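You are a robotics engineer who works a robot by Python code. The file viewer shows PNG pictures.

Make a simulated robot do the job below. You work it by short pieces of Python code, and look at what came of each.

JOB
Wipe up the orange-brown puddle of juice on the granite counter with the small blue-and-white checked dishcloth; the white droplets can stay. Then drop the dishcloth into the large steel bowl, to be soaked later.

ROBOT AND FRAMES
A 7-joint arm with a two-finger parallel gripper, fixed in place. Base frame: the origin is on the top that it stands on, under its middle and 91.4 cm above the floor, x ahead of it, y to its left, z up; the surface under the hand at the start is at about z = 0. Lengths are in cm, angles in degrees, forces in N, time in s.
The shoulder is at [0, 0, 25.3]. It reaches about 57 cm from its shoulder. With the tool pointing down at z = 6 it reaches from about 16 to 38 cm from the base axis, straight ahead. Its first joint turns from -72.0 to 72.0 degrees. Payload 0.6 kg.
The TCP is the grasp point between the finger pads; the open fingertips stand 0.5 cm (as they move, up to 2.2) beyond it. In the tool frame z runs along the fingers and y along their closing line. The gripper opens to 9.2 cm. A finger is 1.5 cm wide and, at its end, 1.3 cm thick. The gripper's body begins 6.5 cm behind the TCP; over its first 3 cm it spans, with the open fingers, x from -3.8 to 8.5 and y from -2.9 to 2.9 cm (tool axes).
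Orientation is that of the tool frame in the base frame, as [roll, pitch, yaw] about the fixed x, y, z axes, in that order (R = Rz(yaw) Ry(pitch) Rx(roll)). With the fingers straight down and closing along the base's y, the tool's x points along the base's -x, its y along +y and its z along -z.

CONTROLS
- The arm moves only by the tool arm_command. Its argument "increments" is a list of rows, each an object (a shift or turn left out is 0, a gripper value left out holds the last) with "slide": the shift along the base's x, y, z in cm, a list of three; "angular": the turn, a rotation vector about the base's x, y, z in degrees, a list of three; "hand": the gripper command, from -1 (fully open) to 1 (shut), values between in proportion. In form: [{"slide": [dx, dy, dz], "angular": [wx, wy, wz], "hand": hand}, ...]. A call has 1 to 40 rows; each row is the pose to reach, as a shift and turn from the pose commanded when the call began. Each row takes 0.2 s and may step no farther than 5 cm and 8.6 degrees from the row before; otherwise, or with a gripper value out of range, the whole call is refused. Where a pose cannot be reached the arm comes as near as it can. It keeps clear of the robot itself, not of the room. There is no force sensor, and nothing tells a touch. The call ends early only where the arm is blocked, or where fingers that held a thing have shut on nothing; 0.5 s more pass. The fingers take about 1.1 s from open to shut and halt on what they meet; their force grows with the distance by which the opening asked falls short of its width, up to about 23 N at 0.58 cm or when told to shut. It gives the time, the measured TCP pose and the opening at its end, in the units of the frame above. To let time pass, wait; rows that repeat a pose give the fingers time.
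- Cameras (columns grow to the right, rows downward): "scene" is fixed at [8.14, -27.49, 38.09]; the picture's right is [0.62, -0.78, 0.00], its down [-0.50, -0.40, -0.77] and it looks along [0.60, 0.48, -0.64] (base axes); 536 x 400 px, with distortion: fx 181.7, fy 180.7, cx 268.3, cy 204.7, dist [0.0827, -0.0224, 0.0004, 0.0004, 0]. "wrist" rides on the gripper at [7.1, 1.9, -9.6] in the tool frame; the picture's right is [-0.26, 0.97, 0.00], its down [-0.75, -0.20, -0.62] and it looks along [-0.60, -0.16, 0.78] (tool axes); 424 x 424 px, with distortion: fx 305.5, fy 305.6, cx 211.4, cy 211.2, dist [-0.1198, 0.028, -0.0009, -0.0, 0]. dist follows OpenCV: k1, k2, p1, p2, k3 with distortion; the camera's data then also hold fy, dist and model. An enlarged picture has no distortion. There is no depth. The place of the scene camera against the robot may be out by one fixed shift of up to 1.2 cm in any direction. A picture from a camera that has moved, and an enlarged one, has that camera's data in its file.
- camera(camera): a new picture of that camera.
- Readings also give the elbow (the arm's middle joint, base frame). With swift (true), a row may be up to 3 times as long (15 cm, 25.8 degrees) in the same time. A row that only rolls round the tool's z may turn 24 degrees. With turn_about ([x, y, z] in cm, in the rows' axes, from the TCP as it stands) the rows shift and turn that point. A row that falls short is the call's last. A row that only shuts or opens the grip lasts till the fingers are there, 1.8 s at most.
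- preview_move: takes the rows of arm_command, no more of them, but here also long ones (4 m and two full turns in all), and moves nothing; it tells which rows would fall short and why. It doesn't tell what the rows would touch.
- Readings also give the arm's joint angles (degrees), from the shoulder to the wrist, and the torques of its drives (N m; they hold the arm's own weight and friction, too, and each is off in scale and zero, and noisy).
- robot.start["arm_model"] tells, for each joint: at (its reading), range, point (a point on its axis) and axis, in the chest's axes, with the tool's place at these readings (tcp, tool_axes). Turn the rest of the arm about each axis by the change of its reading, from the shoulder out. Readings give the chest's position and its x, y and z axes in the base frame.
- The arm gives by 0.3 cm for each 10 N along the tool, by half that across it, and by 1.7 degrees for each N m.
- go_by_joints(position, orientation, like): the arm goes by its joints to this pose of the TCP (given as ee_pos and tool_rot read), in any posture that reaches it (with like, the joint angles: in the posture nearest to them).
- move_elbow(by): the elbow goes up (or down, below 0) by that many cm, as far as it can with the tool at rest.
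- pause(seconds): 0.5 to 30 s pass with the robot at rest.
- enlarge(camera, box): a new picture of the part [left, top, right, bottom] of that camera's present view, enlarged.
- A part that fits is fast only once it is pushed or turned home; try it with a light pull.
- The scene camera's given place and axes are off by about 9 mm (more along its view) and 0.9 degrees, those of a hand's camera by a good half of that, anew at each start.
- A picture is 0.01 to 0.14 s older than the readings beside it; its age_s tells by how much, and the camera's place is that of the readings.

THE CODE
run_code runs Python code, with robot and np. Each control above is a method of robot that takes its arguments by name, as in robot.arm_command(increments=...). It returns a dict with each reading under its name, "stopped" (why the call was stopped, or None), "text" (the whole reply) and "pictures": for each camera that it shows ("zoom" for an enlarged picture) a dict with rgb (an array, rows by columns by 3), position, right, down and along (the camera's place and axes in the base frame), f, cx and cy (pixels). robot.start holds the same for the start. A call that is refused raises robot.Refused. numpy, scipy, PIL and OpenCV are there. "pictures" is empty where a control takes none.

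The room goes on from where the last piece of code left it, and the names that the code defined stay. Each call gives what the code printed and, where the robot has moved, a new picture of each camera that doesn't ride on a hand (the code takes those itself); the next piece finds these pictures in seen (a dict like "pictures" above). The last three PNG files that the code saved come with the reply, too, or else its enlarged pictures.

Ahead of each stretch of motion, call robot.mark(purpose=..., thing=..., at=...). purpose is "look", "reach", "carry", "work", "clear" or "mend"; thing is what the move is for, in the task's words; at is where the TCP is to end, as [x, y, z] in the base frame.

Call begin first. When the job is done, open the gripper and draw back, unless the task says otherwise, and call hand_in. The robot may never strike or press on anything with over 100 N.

Request:
begin()

```text
The code runs in /workdir/runs/start0.
time_s: 0.0
ee_pos: [20.05, 3.54, 31.65]
tool_rot: [-179.9, 0.0, 180.0]
finger_gap: 9.18
joint angles: [-1.0, -0.7, 8.9, 80.2, 0.0, 100.4, 9.9]
joint torques: [-0.04, -2.24, -0.25, -2.03, 0.01, -0.02, -0.02]
elbow: [1.93, 0.36, 44.3]
chest position: [-0.02, 0.03, 25.25]
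chest axes: [[1.0, 0.0, 0.0], [0.0, 1.0, 0.0], [0.0, 0.0, 1.0]]
at 0 s; pictures: scene
```

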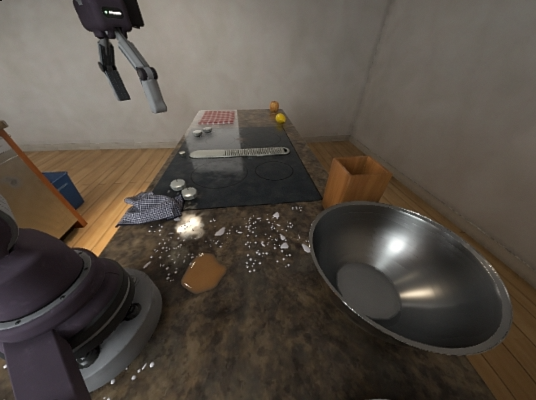

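```python
from PIL import Image
import cv2
print(robot.start.keys())
print(robot.start['arm_model'])
print({k:v for k,v in robot.start['pictures']['scene'].items() if k!='rgb'})
w0=robot.camera(camera='wrist')['pictures']['wrist']
print({k:v for k,v in w0.items() if k!='rgb'})
Image.fromarray(w0['rgb']).resize((848,848),Image.LANCZOS).save('w0.png')
z1=robot.enlarge(camera='scene',box=[100,160,260,310])['pictures']['zoom']
print({k:v for k,v in z1.items() if k!='rgb'}, z1['rgb'].shape)
Image.fromarray(z1['rgb']).save('z1.png')
z2=robot.enlarge(camera='scene',box=[90,90,536,400])['pictures']['zoom']
Image.fromarray(z2['rgb']).save('z2.png')
```

```text
dict_keys(['stopped', 'text', 'time_s', 'ee_pos', 'tool_rot', 'finger_gap', 'joint angles', 'joint torques', 'elbow', 'chest position', 'chest axes', 'pictures', 'arm_model'])
{'at': [-0.97, -0.67, 8.92, 80.24, 0.0, 100.37, 9.89], 'range': [[-69.0, 69.0], [-84.0, 118.0], [-147.0, 147.0], [2.0, 147.0], [-84.0, 84.0], [-115.0, 115.0], [-172.0, 172.0]], 'point': [[0.0, 0.0, -10.3], [0.0, 0.0, 0.0], [-0.07, 0.0, 5.7], [2.01, 0.38, 19.03], [15.45, 2.74, 23.84], [20.01, 3.53, 24.69], [20.02, 3.52, 18.89]], 'axis': [[0.0, 0.0, -1.0], [-0.017, 0.9999, 0.0], [-0.0117, -0.0002, 0.9999], [-0.1718, 0.9851, -0.0018], [0.1785, 0.0293, -0.9835], [-0.1718, 0.9851, -0.0018], [0.0012, -0.0016, -1.0]], 'slides': [False, False, False, False, False, False, False], 'tcp': [20.03, 3.5, 6.29], 'tool_axes': [[-1.0, 0.0001, -0.0012], [0.0001, 1.0, -0.0016], [0.0012, -0.0016, -1.0]]}
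{'position': array([  8.14, -27.49,  38.09]), 'right': array([ 0.6246, -0.7809,  0.    ]), 'down': array([-0.4992, -0.3993, -0.769 ]), 'along': array([ 0.6005,  0.4803, -0.6393]), 'f': 181.7, 'cx': 268.3, 'cy': 204.7, 'fy': 180.7, 'dist': array([ 0.0827, -0.0224,  0.0004,  0.0004,  0.    ]), 'model': 'radial', 'age_s': 0.035}
{'position': array([12.77,  5.49, 41.31]), 'right': array([ 0.2607,  0.9654, -0.0016]), 'down': array([ 0.7532, -0.2023,  0.6259]), 'along': array([ 0.604 , -0.1644, -0.7798]), 'f': 305.5, 'cx': 211.4, 'cy': 211.2, 'fy': 305.6, 'dist': array([-0.1198,  0.028 , -0.0009, -0.    ,  0.    ]), 'model': 'radial', 'age_s': 0.038}
{'position': array([  8.14, -27.49,  38.09]), 'right': array([ 0.6246, -0.7809,  0.    ]), 'down': array([-0.4992, -0.3993, -0.769 ]), 'along': array([ 0.6005,  0.4803, -0.6393]), 'f': 485.8, 'cx': 492.9, 'cy': 119.4, 'age_s': 0.035} (396, 536, 3)
at 0 s; pictures: w0.png, z1.png, z2.png
```

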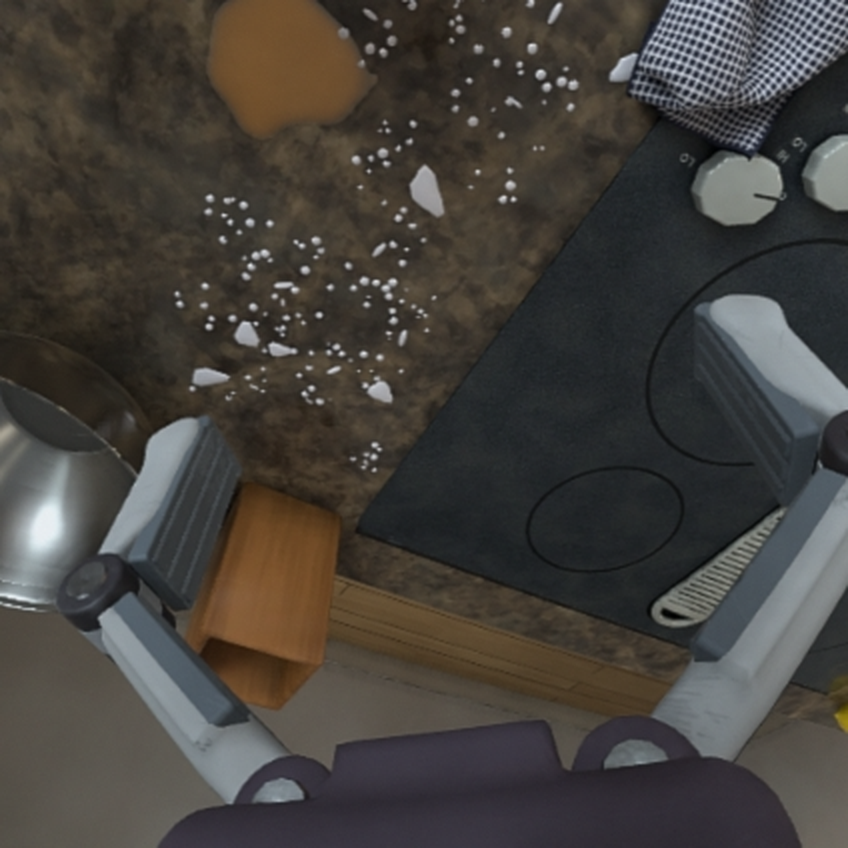

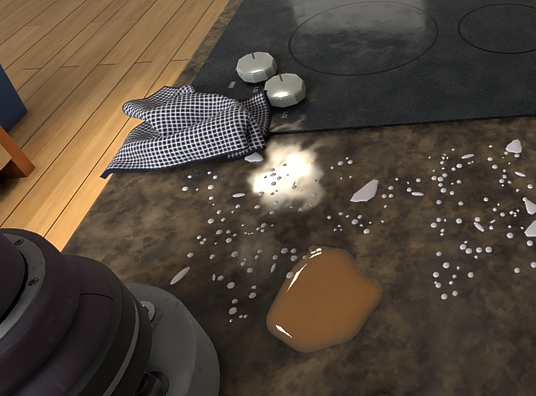

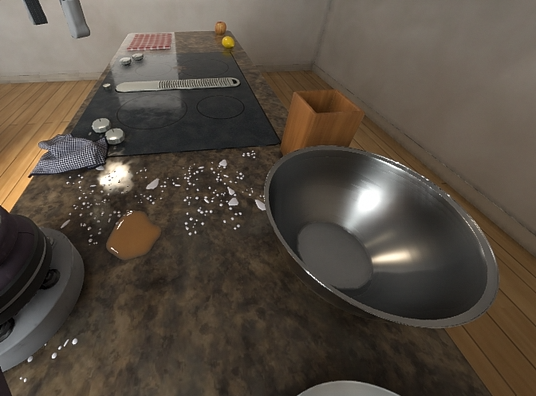

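```python
def K_of(p):
    return np.array([[p['f'],0,p['cx']],[0,p.get('fy',p['f']),p['cy']],[0,0,1.]]), np.array(p.get('dist',np.zeros(5)),float)
def Rm(p): return np.array([p['right'],p['down'],p['along']])
def proj(p,X):
    X=np.atleast_2d(np.array(X,float)); K,d=K_of(p)
    c=(X-p['position'])@Rm(p).T
    x=c[:,0]/c[:,2]; y=c[:,1]/c[:,2]; r2=x*x+y*y
    k=1+d[0]*r2+d[1]*r2*r2+d[4]*r2**3
    xd=x*k+2*d[2]*x*y+d[3]*(r2+2*x*x); yd=y*k+d[2]*(r2+2*y*y)+2*d[3]*x*y
    uv=np.stack([K[0,0]*xd+K[0,2],K[1,1]*yd+K[1,2]],1)
    uv[(c[:,2]<=0)|(r2>3.5)]=-1000
    return uv
def ray(p,uv):
    K,d=K_of(p)
    n=cv2.undistortPointsIter(np.array([[uv]],float),K,d,None,None,(3,100,1e-9))[0,0]
    v=np.array([n[0],n[1],1])@Rm(p); return v/np.linalg.norm(v)
def onz(p,uv,z=0):
    v=ray(p,uv); return p['position']+v*(z-p['position'][2])/v[2]
def tri(*obs):
    A=np.zeros((3,3));b=np.zeros(3);L=[]
    for p,uv in obs:
        v=ray(p,uv);M=np.eye(3)-np.outer(v,v);A+=M;b+=M@p['position'];L.append((M,p['position']))
    X=np.linalg.solve(A,b); return X.round(2),[round(float(np.linalg.norm(M@(X-o))),2) for M,o in L]
def top(p,xr,yr,z=0,s=20,grid=5):
    # image: up = +x, left=+y
    xs=np.arange(xr[1],xr[0],-1/s); ys=np.arange(yr[1],yr[0],-1/s)
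    Y,X=np.meshgrid(ys,xs)
    uv=proj(p,np.stack([X.ravel(),Y.ravel(),np.full(X.size,z)],1)).astype(np.float32)
    im=cv2.remap(p['rgb'],uv[:,0].reshape(X.shape),uv[:,1].reshape(X.shape),cv2.INTER_CUBIC)
    im=np.ascontiguousarray(im)
    if grid:
        o=im.copy()
        for x in range(int(np.ceil(xr[0]/grid))*grid,int(xr[1])+1,grid):
            r=int((xr[1]-x)*s); cv2.line(o,(0,r),(im.shape[1],r),(0,255,0),1); cv2.putText(im,f'x{x}',(2,r-2),0,.45,(255,255,0),1);cv2.putText(o,f'x{x}',(2,r-2),0,.45,(255,255,0),1)
        for y in range(int(np.ceil(yr[0]/grid))*grid,int(yr[1])+1,grid):
            c=int((yr[1]-y)*s); cv2.line(o,(c,0),(c,im.shape[0]),(0,255,0),1); cv2.putText(im,f'y{y}',(c+2,12),0,.45,(255,255,0),1);cv2.putText(o,f'y{y}',(c+2,12),0,.45,(255,255,0),1)
        im=cv2.addWeighted(im,.7,o,.3,0)
    return im
def save(im,n,k=1):
    I=Image.fromarray(im)
    if k!=1: I=I.resize((int(I.width*k),int(I.height*k)),Image.LANCZOS)
    I.save(n)
s0=robot.start['pictures']['scene']
zc=robot.enlarge(camera='scene',box=[112,172,204,240])['pictures']['zoom']
save(zc['rgb'],'a.png',2)
save(top(z1,(0,40),(-15,30)),'b.png')
save(top(w0,(0,40),(-15,30)),'c.png')
```

```text
at 0 s; pictures: a.png, b.png, c.png
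```

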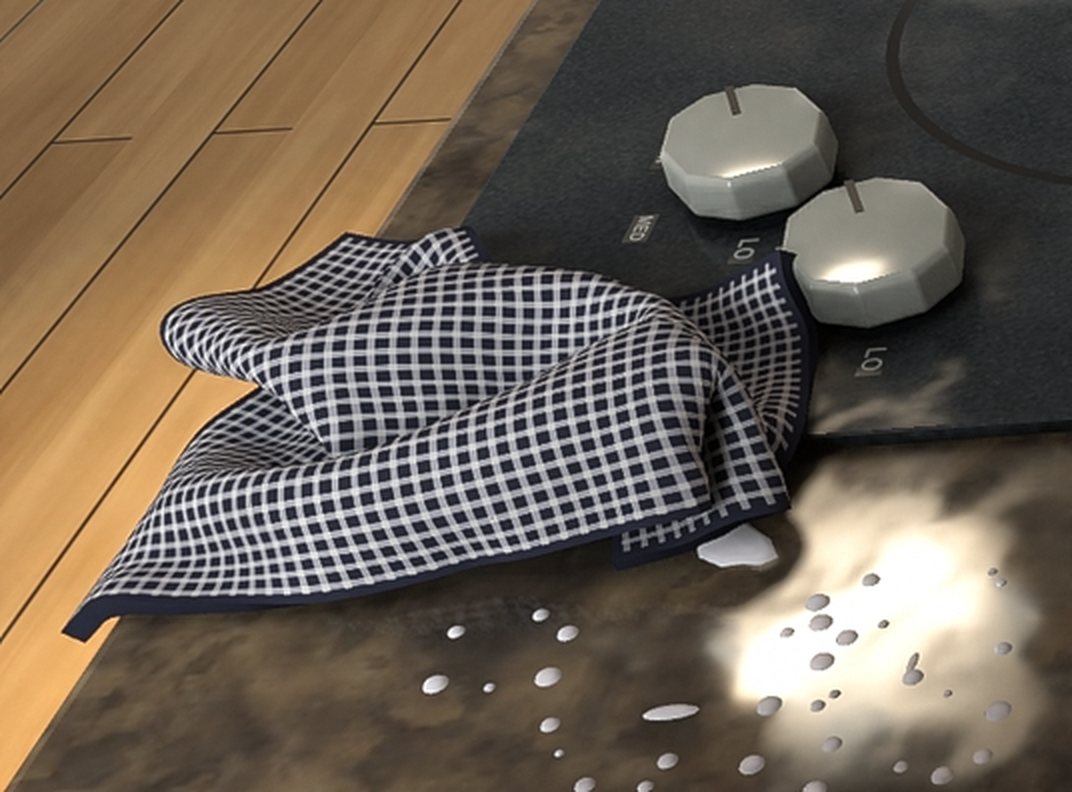

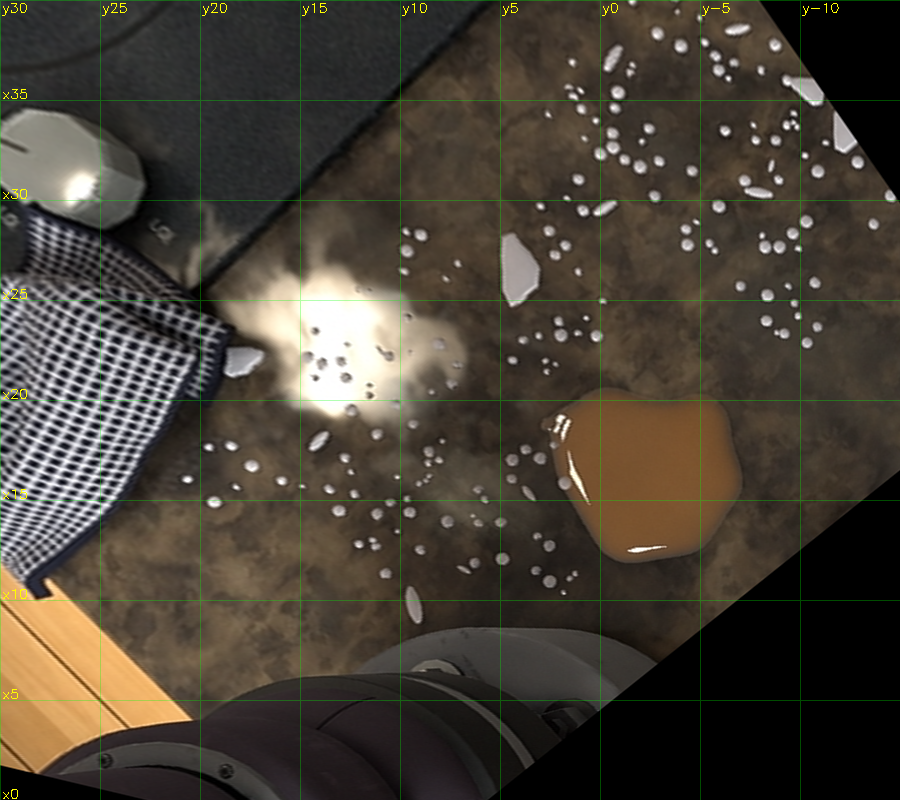

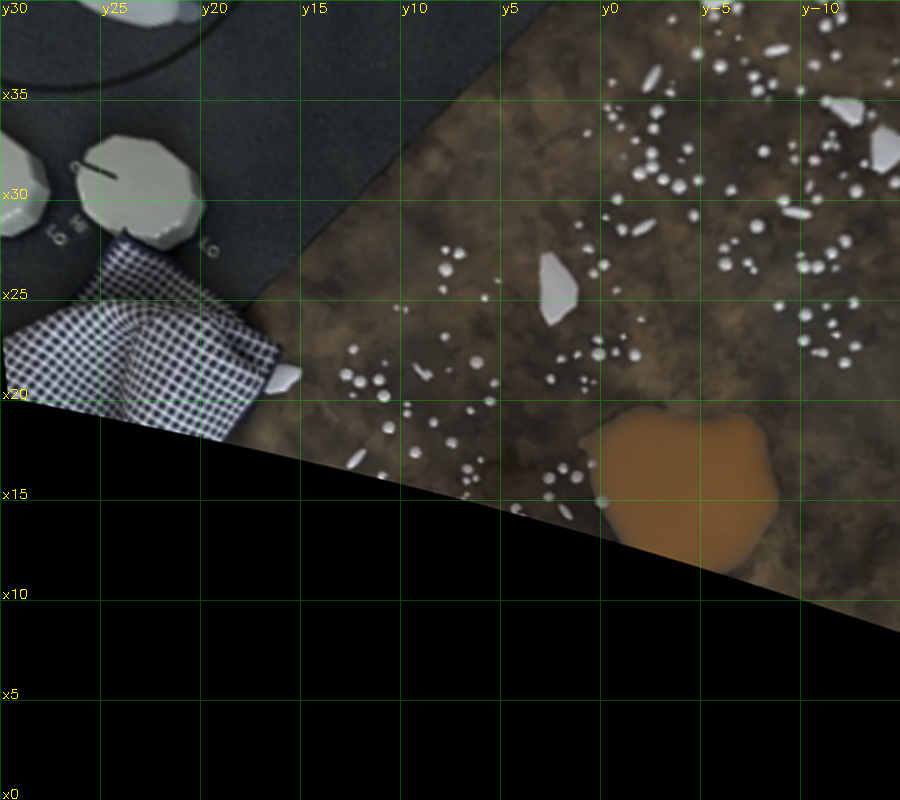

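```python
wz1=robot.enlarge(camera='wrist',box=[80,0,300,220])['pictures']['zoom']
wz2=robot.enlarge(camera='wrist',box=[294,0,424,130])['pictures']['zoom']
zf=robot.enlarge(camera='scene',box=[60,0,220,120])['pictures']['zoom']
zd=robot.enlarge(camera='scene',box=[140,190,320,310])['pictures']['zoom']
save(wz2['rgb'],'a.png',2); save(zf['rgb'],'b.png',2)
save(top(zc,(5,40),(10,50),z=0,s=22),'c.png')
```

```text
at 0 s; pictures: a.png, b.png, c.png
```

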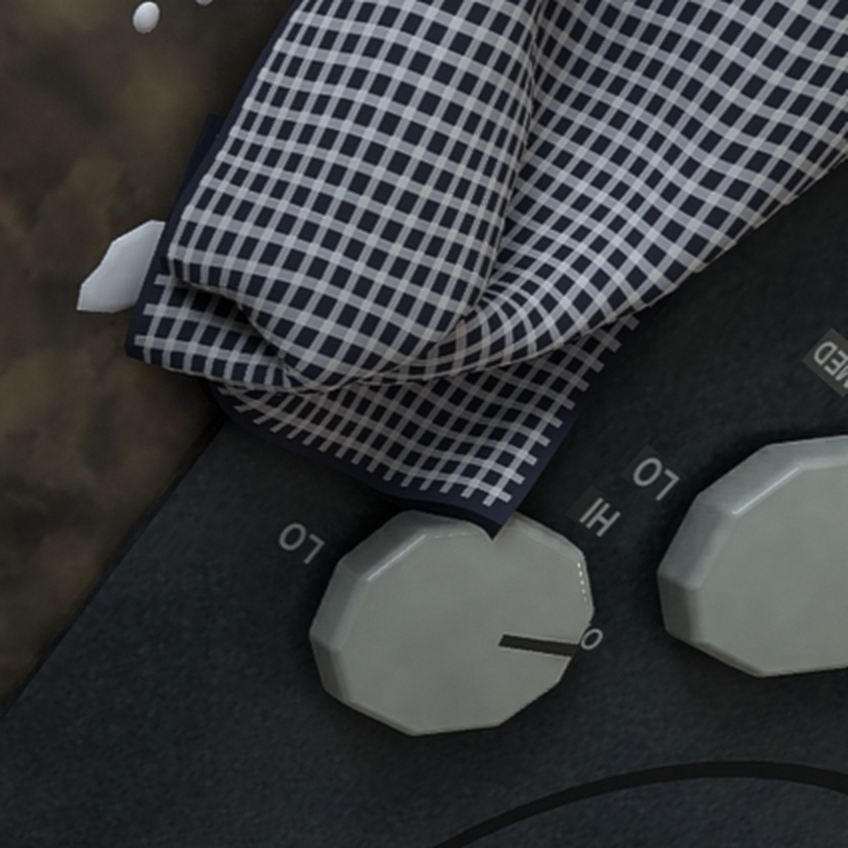

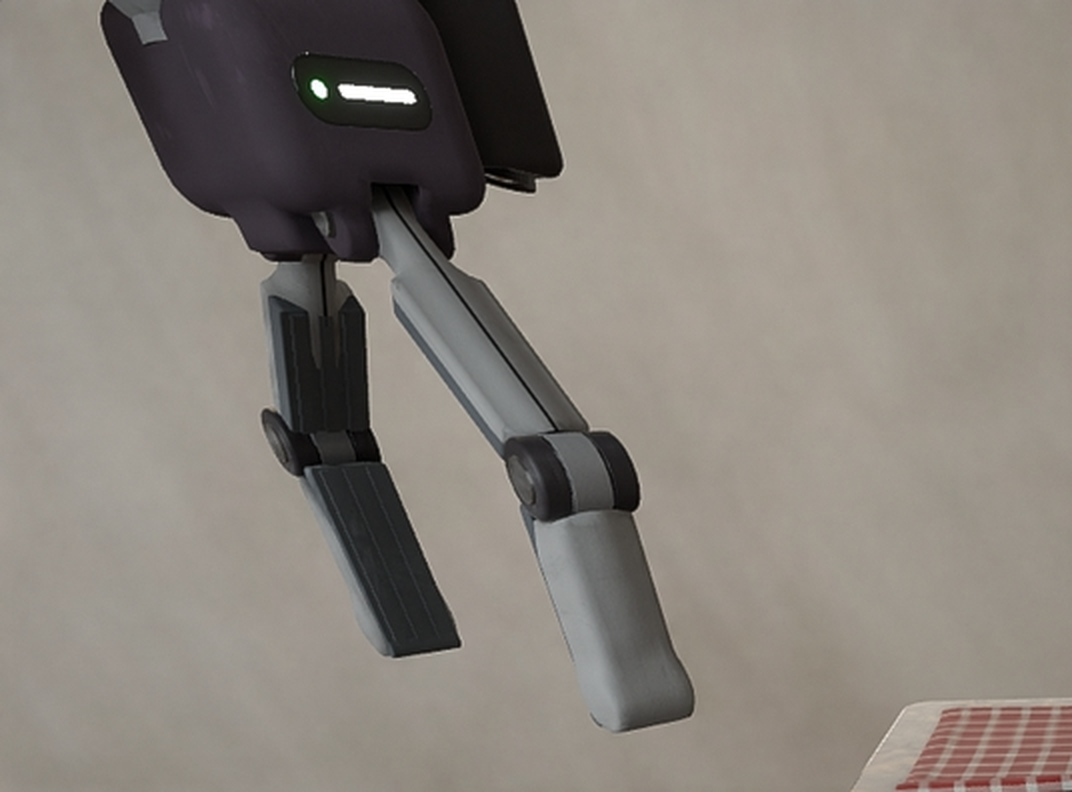

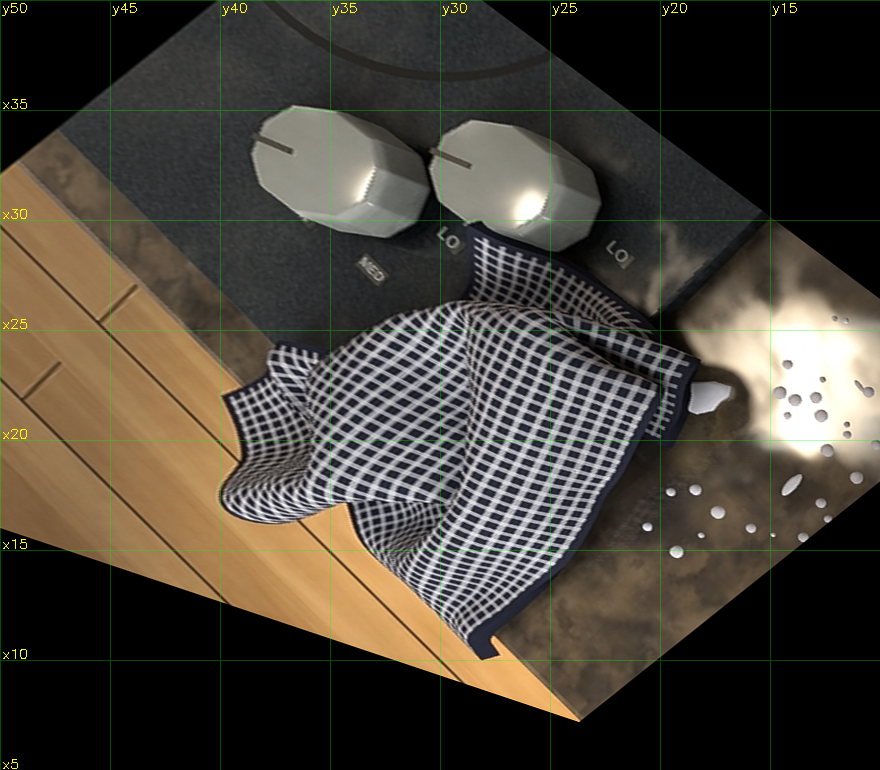

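```python
from scipy.spatial.transform import Rotation as Rot
from scipy.optimize import least_squares
from scipy.spatial import cKDTree
def blobs(p,amin=5,amax=200,th=35):
    im=p['rgb'].astype(np.float32); b=im[...,2]
    bg=cv2.medianBlur(p['rgb'][...,2].copy(),31).astype(np.float32)
    m=((b-bg)>th)&(bg<110)
    n,l,st,c=cv2.connectedComponentsWithStats(m.astype(np.uint8))
    out=[c[i] for i in range(1,n) if amin<=st[i,4]<=amax and st[i,4]>0.55*st[i,2]*st[i,3] and max(st[i,2],st[i,3])<1.7*min(st[i,2],st[i,3])]
    return np.array(out)
bs=blobs(zd); bw=blobs(wz1)
Ps=np.array([onz(zd,u,.1) for u in bs]); Pw=np.array([onz(wz1,u,.1) for u in bw])
d,i=cKDTree(Ps[:,:2]).query(Pw[:,:2]+[.95,1.9])
ok=d<.35
print(len(bs),len(bw),ok.sum())
for a,b in list(zip(Pw[ok],Ps[i[ok]]))[::4]: print(a.round(1),(b-a).round(2))
# fingertips in the scene picture
ee=np.array(robot.start['ee_pos'])
for sy in (1,-1):
  for sx in (-.75,.75):
    print(sy,sx,proj(zf,ee+[sx,sy*4.59,-.5])*2, proj(w0,ee+[sx,sy*4.59,-.5])*2)
```

```text
158 140 106
[14.2  3.9  0.1] [0.87 1.73 0.  ]
[16.1  6.2  0.1] [0.86 1.73 0.  ]
[16.1  2.6  0.1] [0.88 1.75 0.  ]
[16.6  1.9  0.1] [0.9  1.77 0.  ]
[20.9  5.3  0.1] [0.83 1.77 0.  ]
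[22.1  2.   0.1] [0.88 1.79 0.  ]
[22.4 -0.7  0.1] [0.89 1.8  0.  ]
[25.2  5.8  0.1] [0.87 1.81 0.  ]
[ 21.9 -12.2   0.1] [0.94 1.79 0.  ]
[ 23.  -10.1   0.1] [0.91 1.76 0.  ]
[ 23.3 -11.7   0.1] [0.93 1.82 0.  ]
[24.7 -8.9  0.1] [0.93 1.8  0.  ]
[26.8 -6.2  0.1] [0.9  1.79 0.  ]
[29.2 -0.2  0.1] [0.86 1.8  0.  ]
[ 27.4 -11.5   0.1] [0.93 1.8  0.  ]
[30.7 -3.9  0.1] [0.91 1.82 0.  ]
[31.  -4.9  0.1] [0.91 1.86 0.  ]
[31.9 -4.   0.1] [0.9  1.84 0.  ]
[32.6 -4.3  0.1] [0.92 1.85 0.  ]
[32.  -9.6  0.1] [0.91 1.81 0.  ]
[ 32.  -10.7   0.1] [0.93 1.84 0.  ]
[32.7 -9.5  0.1] [0.97 1.84 0.  ]
[35.5 -9.9  0.1] [0.98 1.85 0.  ]
[37.4 -4.8  0.1] [0.91 1.85 0.  ]
[39.  -3.6  0.1] [0.98 1.89 0.  ]
[ 38.8 -11.2   0.1] [ 0.96  1.87 -0.  ]
[ 40.2 -10.1   0.1] [0.93 1.82 0.  ]
1 -0.75 [[438.63601622 698.42670927]] [[646.48610005 318.75526113]]
1 0.75 [[508.22375273 685.92340697]] [[649.57276615 381.16904957]]
-1 -0.75 [[646.61783464 773.27476377]] [[209.04215159 416.85328122]]
-1 0.75 [[721.0354862  755.81765114]] [[239.45241754 466.50050557]]
at 0 s; pictures: none, as the robot has not moved
```

```python
wf=robot.enlarge(camera='wrist',box=[0,0,424,424])['pictures']['zoom']
def overlay(p,pts,name,k=2):
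    im=cv2.resize(p['rgb'],None,fx=k,fy=k,interpolation=cv2.INTER_CUBIC)
    for u in proj(p,pts):
        cv2.circle(im,(int(round((u[0]+.5)*k-.5)),int(round((u[1]+.5)*k-.5))),3,(255,0,0),-1)
    save(im,name)
pts=[ee+[sx,sy*4.59,z] for sx in(-.75,.75) for sy in (1,-1) for z in (-.5,1,2.5)]
overlay(wf,pts,'a.png',2.5); overlay(zf,pts,'b.png')
print({k:v for k,v in zf.items() if k!='rgb'})
```

```text
{'position': array([  8.14, -27.49,  38.09]), 'right': array([ 0.6246, -0.7809,  0.    ]), 'down': array([-0.4992, -0.3993, -0.769 ]), 'along': array([ 0.6005,  0.4803, -0.6393]), 'f': 633.2, 'cx': 686.6, 'cy': 673.3, 'age_s': 0.035}
at 0 s; pictures: a.png, b.png
```

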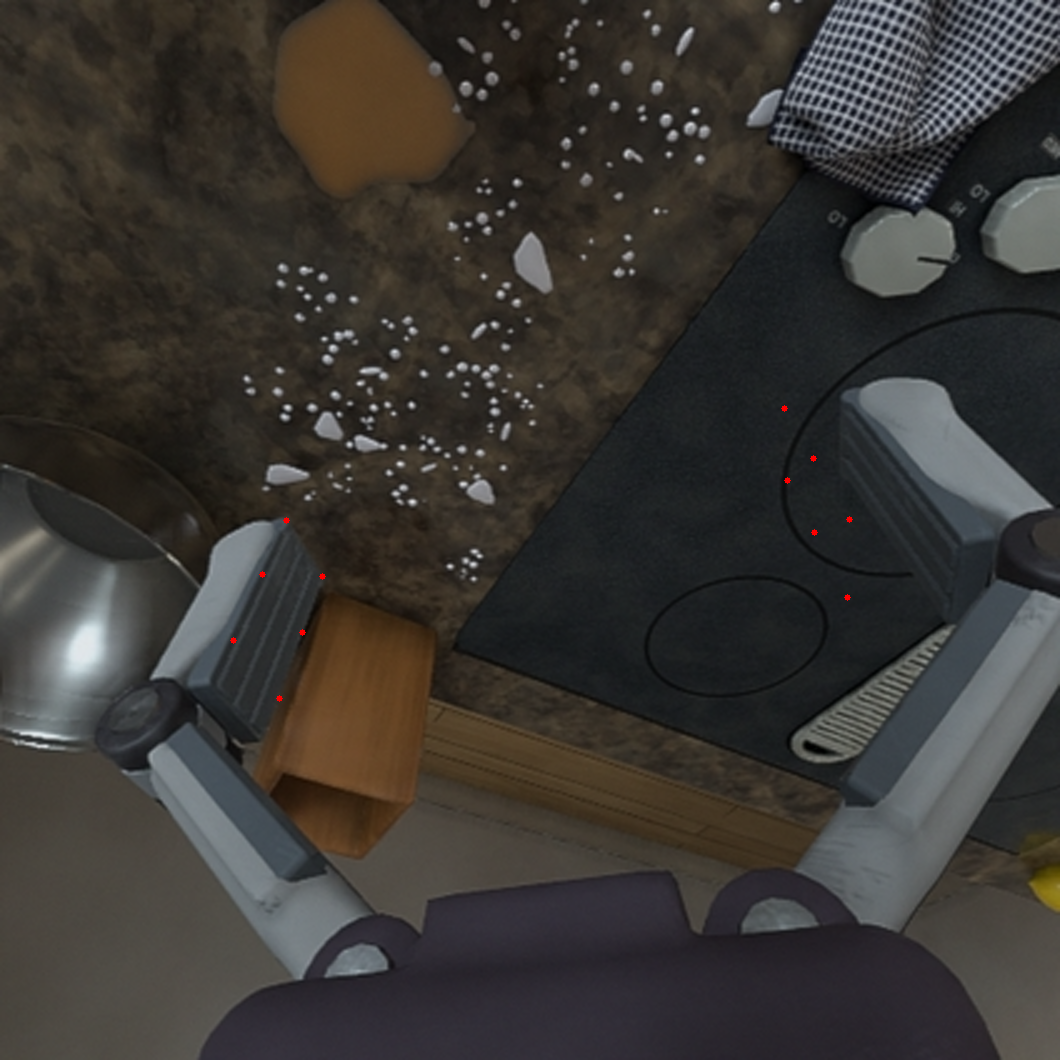

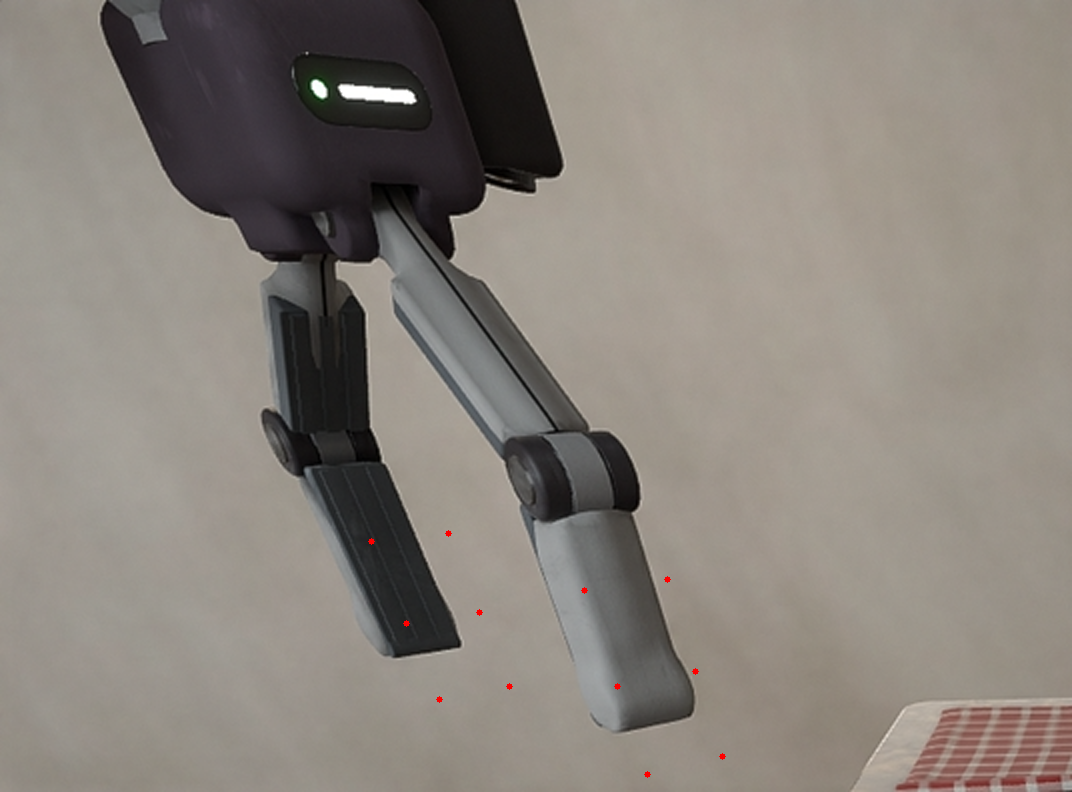

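```python
def corr(p,c):
    q=dict(p); R=Rm(p); U,_,Vt=np.linalg.svd(R); R=U@Vt
    q['position']=p['position']+c[:3]@R
    R2=Rot.from_rotvec(np.radians(c[3:6])).as_matrix()@R
    q['right'],q['down'],q['along']=R2
    return q
def un(uv,k): return (np.array(uv,float)+.5)/k-.5
def onz_many(p,uv,z):
    K,d=K_of(p)
    n=cv2.undistortPointsIter(np.array(uv,float)[:,None],K,d,None,None,(3,50,1e-9))[:,0]
    v=np.c_[n,np.ones(len(n))]@Rm(p)
    return p['position']+v*((z-p['position'][2])/v[:,2])[:,None]
mw=bw[ok]; ms=bs[i[ok]]
tipsW=[((-.75,4.59),(842,393)),((.75,4.59),(840,468)),((-.75,-4.59),(286,519)),((.75,-4.59),(326,580))]
tipsS=[((-.75,4.59),(393,657)),((.75,4.59),(461,646)),((-.75,-4.59),(595,723))]
def res0(x):
    cs,cw=x[:6],x[6:12]; r=[]
    r+=list(cs/[.9,.9,1.2,.7,.7,.7]); r+=list(cw/[.35,.35,.5,.4,.4,.4])
    r+=list(x[12:14]/[.15,.15])
    a=onz_many(corr(zd,cs),ms,.1);b=onz_many(corr(wz1,cw),mw,.1)
    r+=list((a-b)[:,:2].ravel()/.08)
    for (sx,sy),u in tipsW: r+=list((proj(corr(wf,cw),ee+[sx,sy+np.sign(sy)*x[13],-.5+x[12]])[0]-un(u,2.5))/2)
    for (sx,sy),u in tipsS: r+=list((proj(corr(zf,cs),ee+[sx,sy+np.sign(sy)*x[13],-.5+x[12]])[0]-un(u,2))/3)
    return np.array(r)
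sol=least_squares(res0,np.zeros(14),loss='soft_l1'); print(sol.x.round(2), sol.fun[-14:].round(1), np.abs(sol.fun[14:-14]).mean())
cs,cw=sol.x[:6],sol.x[6:12]
print(onz_many(corr(zd,cs),ms[:3],.1),onz_many(zd,ms[:3],.1))
ZC=corr(zc,cs); WZ=corr(wz2,cw)
for n,a,b in [('corner knob',(781,250),(495,540)),('corner2',(790,503),(128,352)),('fold',(710,505),(170,272)),('under corner',(615,568),(207,116)),('LO',(874,360),(300,542)),('knob mark in',(858,211),(501,640)),('LO2',(745,250),(655,478)),('peak',(655,305),(470,320))]:
    print(n,tri((ZC,un(a,2)),(WZ,un(b,2))))
```

```text
[ 1.13  1.16 -0.63  0.2  -0.33 -0.18 -0.41  0.01  1.01  0.25  0.07 -0.07
  0.01  0.07] [-0.1 -0.2 -0.   0.6  0.1 -0.3 -0.3 -0.4 -0.  -0.2  0.3 -0.3  0.1  0.1] 0.17827580927100545
[[14.8226557   3.3437637   0.1       ]
 [16.91659422 10.14349833  0.1       ]
 [15.23566554  3.70034522  0.1       ]] [[15.04732593  5.67464408  0.1       ]
 [17.13601299 12.62414632  0.1       ]
 [15.46496735  6.0413822   0.1       ]]
corner knob (array([27.97, 21.68,  2.82]), [0.12, 0.12])
corner2 (array([23.15, 15.  ,  0.58]), [0.06, 0.06])
fold (array([21.69, 15.72,  1.23]), [0.01, 0.01])
under corner (array([19.4 , 16.81,  0.14]), [0.02, 0.02])
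LO (array([27.95, 18.56,  0.41]), [0.0, 0.0])
knob mark in (array([30.45, 22.13,  2.47]), [0.01, 0.01])
LO2 (array([28.59, 26.01,  0.4 ]), [0.02, 0.02])
peak (array([23.62, 20.39,  3.94]), [0.22, 0.22])
at 0 s; pictures: none, as the robot has not moved
```

```python
zb=robot.enlarge(camera='scene',box=[296,185,526,365])['pictures']['zoom']
wb=robot.enlarge(camera='wrist',box=[0,160,160,320])['pictures']['zoom']
save(zb['rgb'],'a.png',2); save(wb['rgb'],'b.png',2)
save(top(corr(s0,cs),(-10,65),(-60,40),z=0,s=10,grid=10),'c.png')
```

```text
at 0 s; pictures: a.png, b.png, c.png
```

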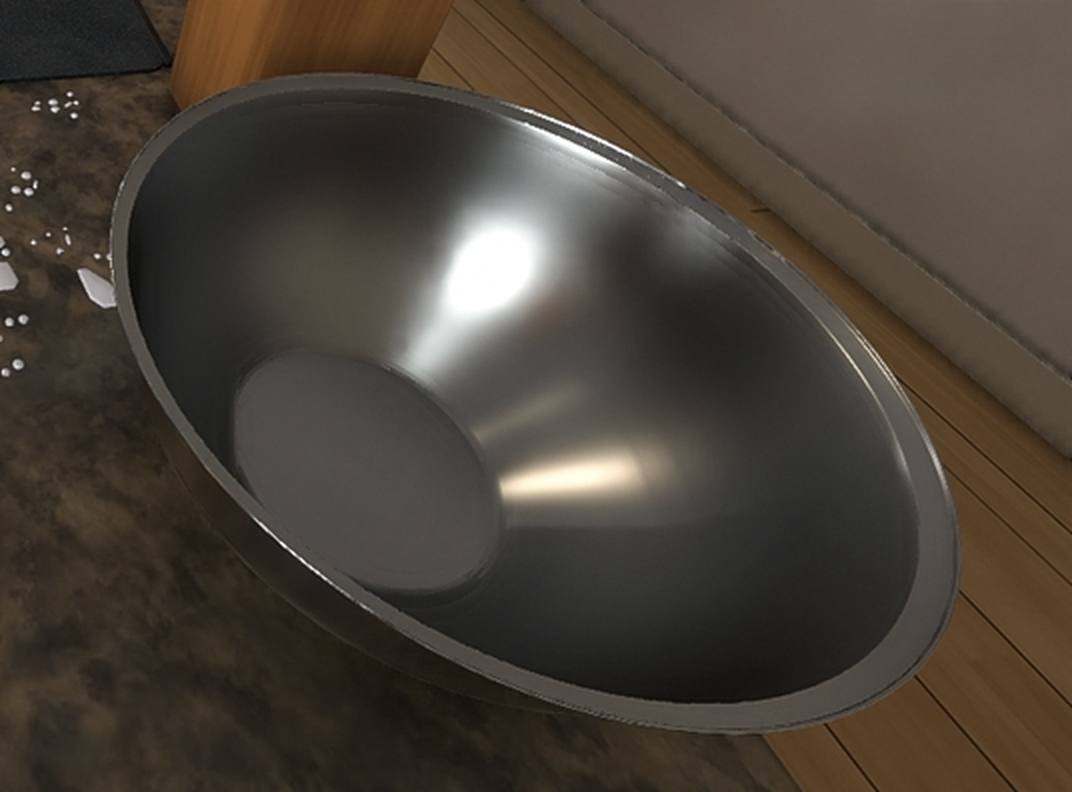

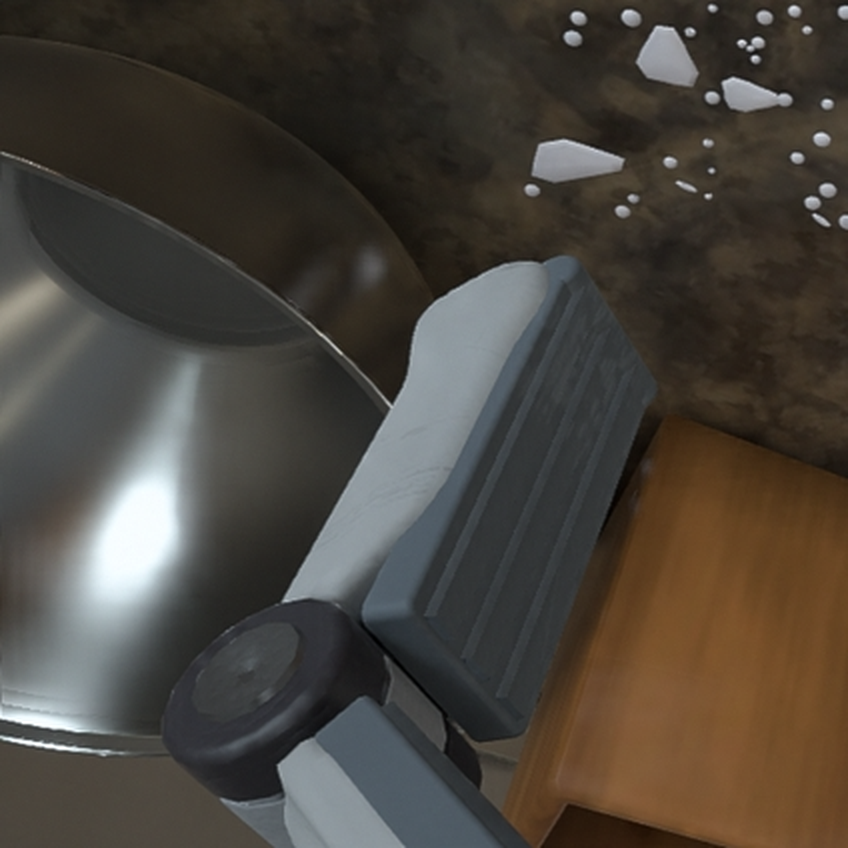

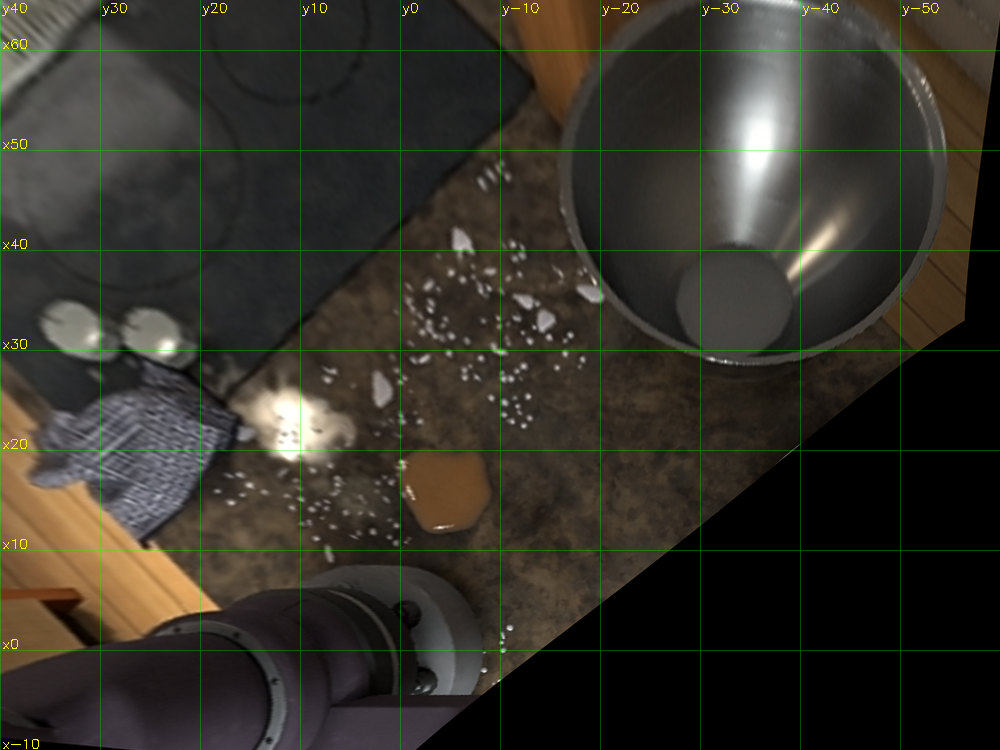

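```python
ZB=corr(zb,cs); WB=corr(wb,cw)
rimS=[(110,240),(150,140),(320,72),(500,100),(690,187),(850,320),(960,550),(920,665),(750,735),(600,717),(400,630),(260,525),(150,385)]
rimW=[(5,154),(150,215),(290,302),(385,402),(10,742),(120,757)]
def rr(x):
    a=onz_many(ZB,un(rimS,2),x[2]); b=onz_many(WB,un(rimW,2),x[2])
    return np.linalg.norm(np.r_[a,b][:,:2]-x[:2],axis=1)-x[3]
s=least_squares(rr,[35,-33,12,13]); print(s.x.round(2),s.fun.round(2))
# puddle outline
Z1=corr(z1,cs)
hsv=cv2.cvtColor(z1['rgb'],cv2.COLOR_RGB2HSV)
m=((hsv[...,1]>125)&(hsv[...,2]>90)).astype(np.uint8); m[:,:255]=0; m[:235]=0
m=cv2.morphologyEx(m,cv2.MORPH_CLOSE,np.ones((9,9)))
cn=max(cv2.findContours(m,0,1)[0],key=cv2.contourArea)[:,0]
PUD=onz_many(Z1,cn,.1); print(PUD.min(0),PUD.max(0),PUD.mean(0))

R0=Rot.from_euler('xyz',[180,0,180],degrees=True)
def ori(yaw=0,lean=0,az=0):
    # yaw about z from start; then fingers lean by `lean` toward azimuth az
    ax=np.array([np.sin(np.radians(az)),-np.cos(np.radians(az)),0])
    return Rot.from_rotvec(np.radians(lean)*ax)*Rot.from_euler('z',yaw,degrees=True)*R0
print(ori(0,10,0).as_matrix()[:,2])
cur={'p':np.array(robot.start['ee_pos'],float),'R':Rot.from_euler('xyz',robot.start['tool_rot'],degrees=True)}
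def row(p,R,h=None):
    r={'slide':[float(v) for v in np.array(p)-cur['p']],'angular':[float(v) for v in (R*cur['R'].inv()).as_rotvec(degrees=True)]}
    if h is not None: r['hand']=float(h)
    return r
def prev(L): 
    r=robot.preview_move(increments=[row(p,R) for p,R in L]); print(r['text']); return r
for yw in (-33,-90):
    r=prev([((20,23,16),ori(-33)),((20,23,2.5),ori(-33)),((20,21,20),ori(-33)),((17,-4.5,20),ori(yw)),((17,-4.5,2.8),ori(yw)),((15,-4.5,2.8),ori(yw)),((13,-4.5,2.8),ori(yw)),((12,-4.5,2.8),ori(yw))])
print(r.keys())
```

```text
[ 34.68 -33.31  12.48  12.98] [ 0.   -0.05  0.03 -0.09 -0.    0.   -0.05 -0.06  0.02  0.04 -0.    0.01
 -0.01 -0.04  0.03  0.12 -0.08  0.05  0.08]
[12.01395058 -8.96144471  0.1       ] [19.92129093 -0.32981631  0.1       ] [15.93283473 -4.72892897  0.1       ]
[ 1.73648178e-01  1.22464680e-16 -9.84807753e-01]
would fall short: row 7, 8 (row 7: joint 4 at its end (1 is at the shoulder); short by 1.0 cm and 0.0 degrees; no clear posture reaches the last pose from here; it does with the tool turned by [-13.0, 8.0, 0.0] degrees about the base axes)
would fall short: row 7, 8 (row 7: joint 4 at its end (1 is at the shoulder); short by 0.9 cm and 0.0 degrees; no clear posture reaches the last pose from here)
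dict_keys(['stopped', 'text', 'would fall short', 'pictures'])
at 0 s; pictures: scene
```

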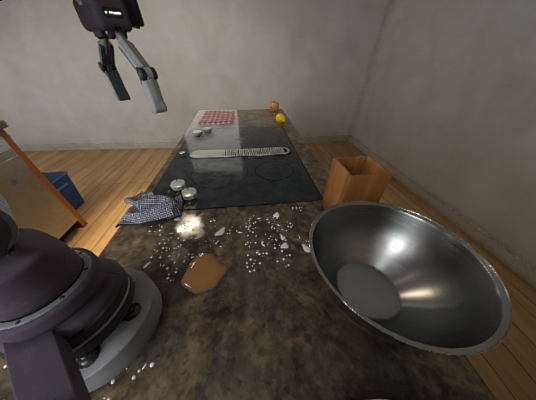

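```python
from scipy.interpolate import CubicSpline, PchipInterpolator
def path(W,step=3.5,rstep=6.5,nmin=3,ease=True):
    # W: list of (p,R) waypoints, smooth path from the commanded pose
    P=np.array([cur['p']]+[np.array(w[0],float) for w in W]); Rs=[cur['R']]+[w[1] for w in W]
    seg=[max(np.linalg.norm(P[k+1]-P[k])/step,np.degrees((Rs[k+1]*Rs[k].inv()).magnitude())/rstep,1e-3) for k in range(len(W))]
    T=np.r_[0,np.cumsum(seg)]
    fp=PchipInterpolator(T,P); fr=PchipInterpolator(T,np.array([(R*cur['R'].inv()).as_rotvec() for R in Rs]))
    n=max(nmin,int(np.ceil(T[-1]))+(2 if ease else 0))
    while True:
        v=np.ones(n)
        if ease and n>=4: v[0]=v[-1]=.35; v[1]=v[-2]=.75
        t=np.cumsum(v)/v.sum()*T[-1]
        L=[(fp(x),Rot.from_rotvec(fr(x))*cur['R']) for x in t]
        A=[(cur['p'],cur['R'])]+L
        if all(np.linalg.norm(a[0]-b[0])<4.9 and np.degrees((a[1]*b[1].inv()).magnitude())<8.4 for a,b in zip(A,A[1:])): return L
        n+=1
last={}
def run(L,h=None):
    hs=h if isinstance(h,(list,np.ndarray)) else [h]*len(L)
    r=robot.arm_command(increments=[row(p,R,hh) for (p,R),hh in zip(L,hs)])
    if r['stopped'] is None: cur['p']=np.array(L[-1][0],float); cur['R']=L[-1][1]
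    else:
        cur['p']=np.array(r['ee_pos'],float); cur['R']=Rot.from_euler('xyz',r['tool_rot'],degrees=True)
    last.clear(); last.update(r); print(r['text']); print('cmd',cur['p'].round(2)); return r
robot.mark(purpose='reach',thing='blue-and-white checked dishcloth',at=[19.5,23,13])
r=run(path([((19.3,20,23),ori(-25)),((19.5,23,13),ori(-33))]),-1)
w1=robot.camera(camera='wrist')['pictures']['wrist']
w1z=robot.enlarge(camera='wrist',box=[60,0,340,280])['pictures']['zoom']
save(w1['rgb'],'a.png',2); save(w1z['rgb'],'b.png',2)
save(top(corr(w1,cw),(5,40),(5,45),z=2,s=22),'c.png')
```

```text
time_s: 2.9
ee_pos: [19.33, 23.02, 13.12]
tool_rot: [-179.8, 0.2, 147.1]
finger_gap: 9.18
joint angles: [-51.1, 35.2, -2.2, 86.5, -2.2, 58.4, 84.1]
joint torques: [-0.01, -3.96, -0.24, -1.77, 0.0, -0.1, -0.05]
elbow: [8.26, 10.14, 39.35]
joints allow a turn about the tool's z of: [130.0, -280.0]
chest position: [-0.02, 0.03, 25.25]
chest axes: [[1.0, 0.0, 0.0], [0.0, 1.0, 0.0], [0.0, 0.0, 1.0]]
cmd [19.5 23.  13. ]
at 3 s; pictures: scene, a.png, b.png, c.png
```

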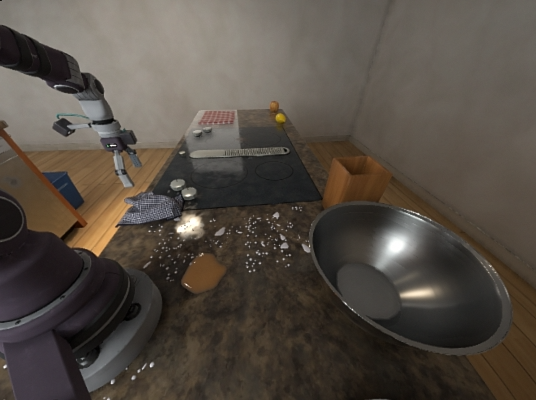

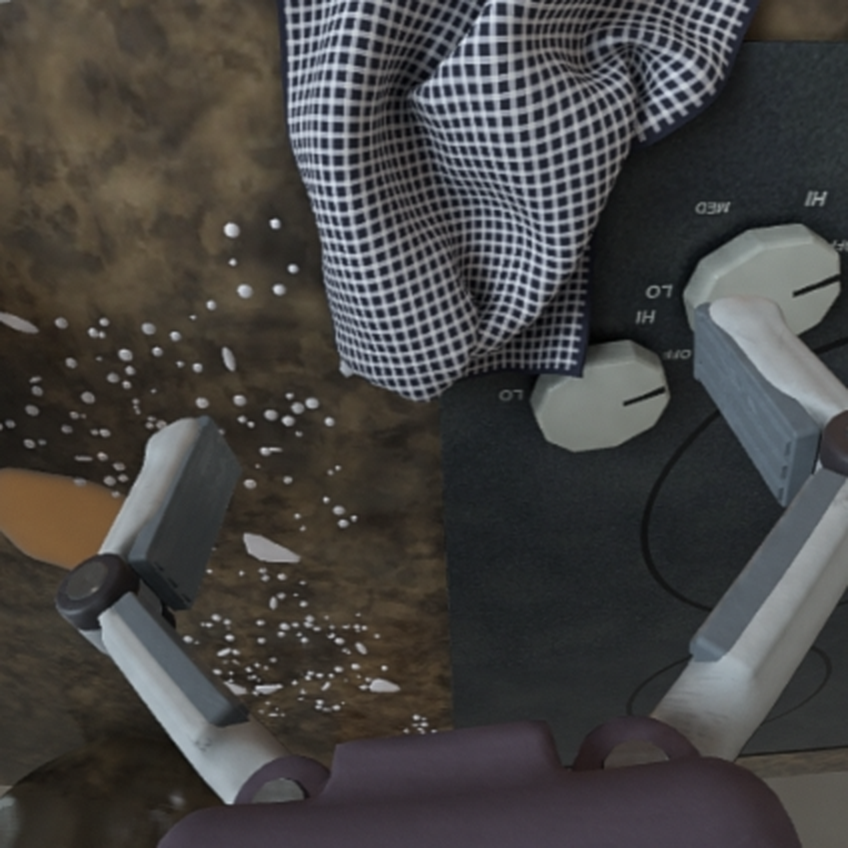

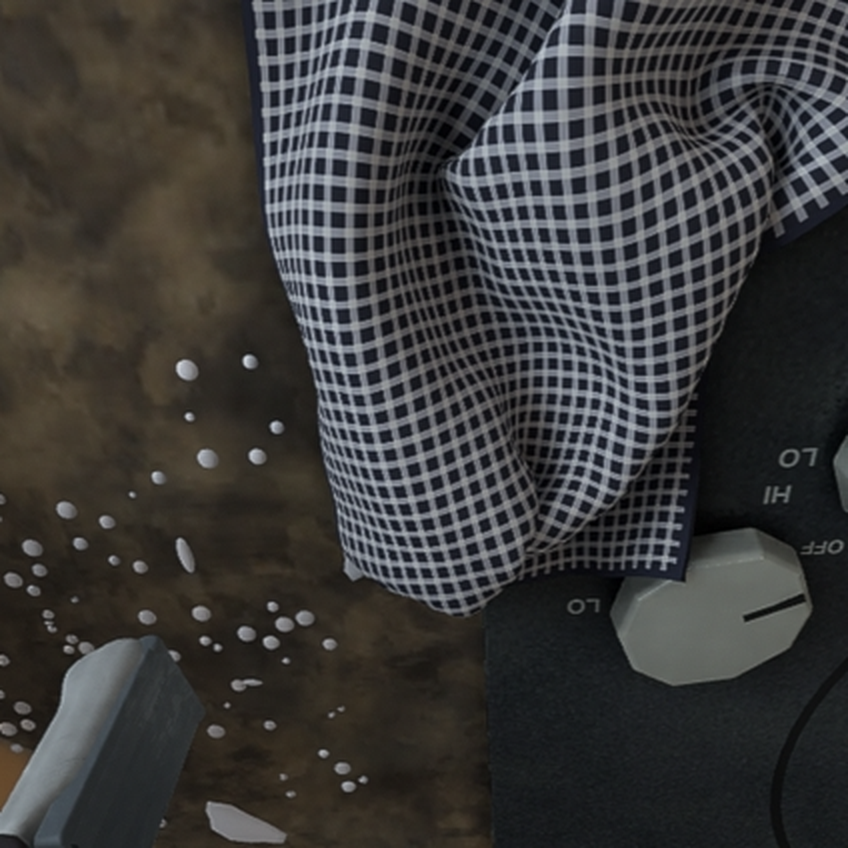

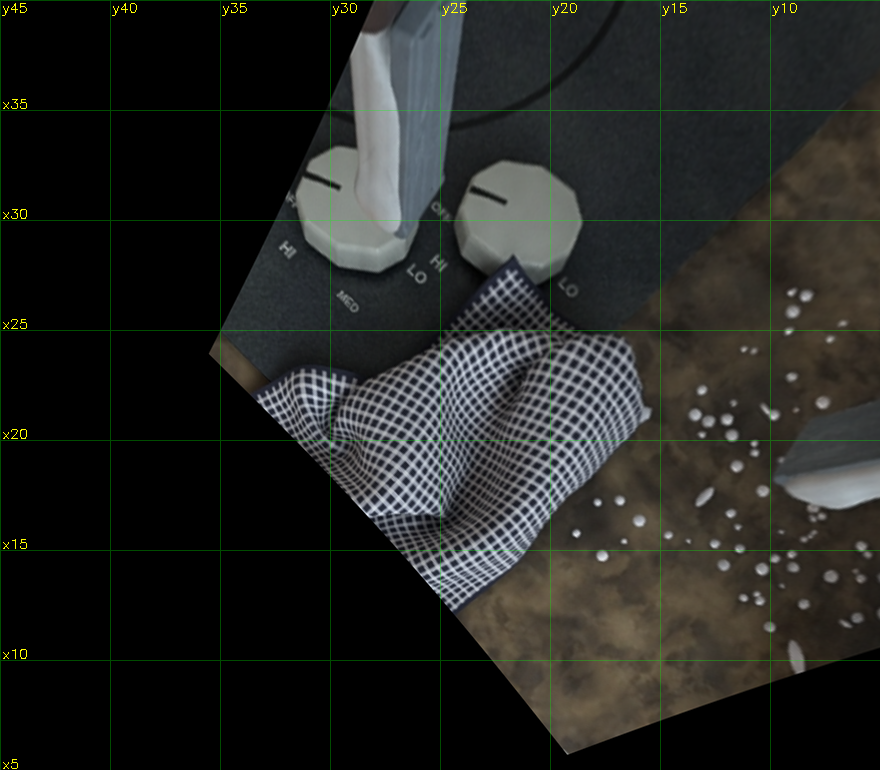

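```python
b1=blobs(w1z,amin=8,amax=250)
P1=onz_many(corr(w1z,cw),b1,.1); Pss=onz_many(corr(zd,cs),bs,.1)
d,j=cKDTree(Pss[:,:2]).query(P1[:,:2]); o1=d<.7
D=(Pss[j[o1]]-P1[o1]); md=np.median(D,0); print(o1.sum(),md)
d,j=cKDTree(Pss[:,:2]).query(P1[:,:2]+md[:2]); o1=d<.25
m1=b1[o1]; ms1=bs[j[o1]]
def res1(x):
    a=onz_many(corr(zd,x[:6]),ms1,.1);b=onz_many(corr(corr(w1z,x[6:12]),x[14:20]),m1,.1)
    return np.r_[res0(x),(a-b)[:,:2].ravel()/.08,x[14:20]/[.07,.07,.07,.12,.12,.12]]
sol=least_squares(res1,np.r_[sol.x[:14],np.zeros(6)],loss='soft_l1'); print(sol.x.round(2))
cs,cw=sol.x[:6],sol.x[6:12]
V=[corr(corr(w1z,cw),sol.x[14:20]),corr(zc,cs),corr(wz2,cw)]
xr,yr=(10,30),(13,35); S=20
zs=np.arange(0,6,.05); sc=[]
def g(p,z):
    t=top(p,xr,yr,z,S,0).astype(np.float32).mean(2); v=t>0
    t=cv2.GaussianBlur(t,(0,0),1.0); t=t-cv2.GaussianBlur(t,(0,0),5); t=t/np.sqrt(cv2.GaussianBlur(t*t,(0,0),5)+9); return t,v
for z in zs:
    (a,va),(b,vb),(c,vc)=[g(p,z) for p in V]
    sc.append(cv2.GaussianBlur(a*b+a*c+b*c,(0,0),7))
sc=np.array(sc); H=zs[sc.argmax(0)]
import matplotlib; matplotlib.use('Agg'); import matplotlib.pyplot as plt
plt.figure(figsize=(10,8)); plt.imshow(H,extent=[yr[1],yr[0],xr[0],xr[1]],cmap='turbo'); plt.colorbar(); plt.savefig('a.png')
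```

```text
34 [-0.01236849 -0.10497506  0.        ]
[ 1.13  1.13 -0.71  0.19 -0.37 -0.19 -0.41  0.04  0.94  0.28  0.05 -0.11
  0.06  0.08 -0.01  0.01 -0.02  0.02 -0.    0.01]
Traceback (most recent call last):
  File "code10", line 23, in <module>
    import matplotlib; matplotlib.use('Agg'); import matplotlib.pyplot as plt
    ^^^^^^^^^^^^^^^^^
ModuleNotFoundError: No module named 'matplotlib'
at 3 s; pictures: none, as the robot has not moved
```

```python
im=cv2.applyColorMap((H/6*255).astype(np.uint8),cv2.COLORMAP_TURBO)[...,::-1]
im=cv2.resize(im,None,fx=2,fy=2,interpolation=0).copy()
for x in range(12,30,2):
    for y in range(14,35,2):
        r_,c_=int((xr[1]-x)*S),int((yr[1]-y)*S)
        cv2.putText(im,f'{H[r_,c_]:.1f}',(c_*2-12,r_*2+4),0,.45,(0,0,0),1)
for x in range(12,30,2): cv2.putText(im,f'x{x}',(0,int((xr[1]-x)*S*2)-10),0,.5,(255,255,255),2)
for y in range(14,35,2): cv2.putText(im,f'y{y}',(int((yr[1]-y)*S*2)-10,15),0,.5,(255,255,255),2)
save(im,'a.png')
```

```text
at 3 s; pictures: a.png
```

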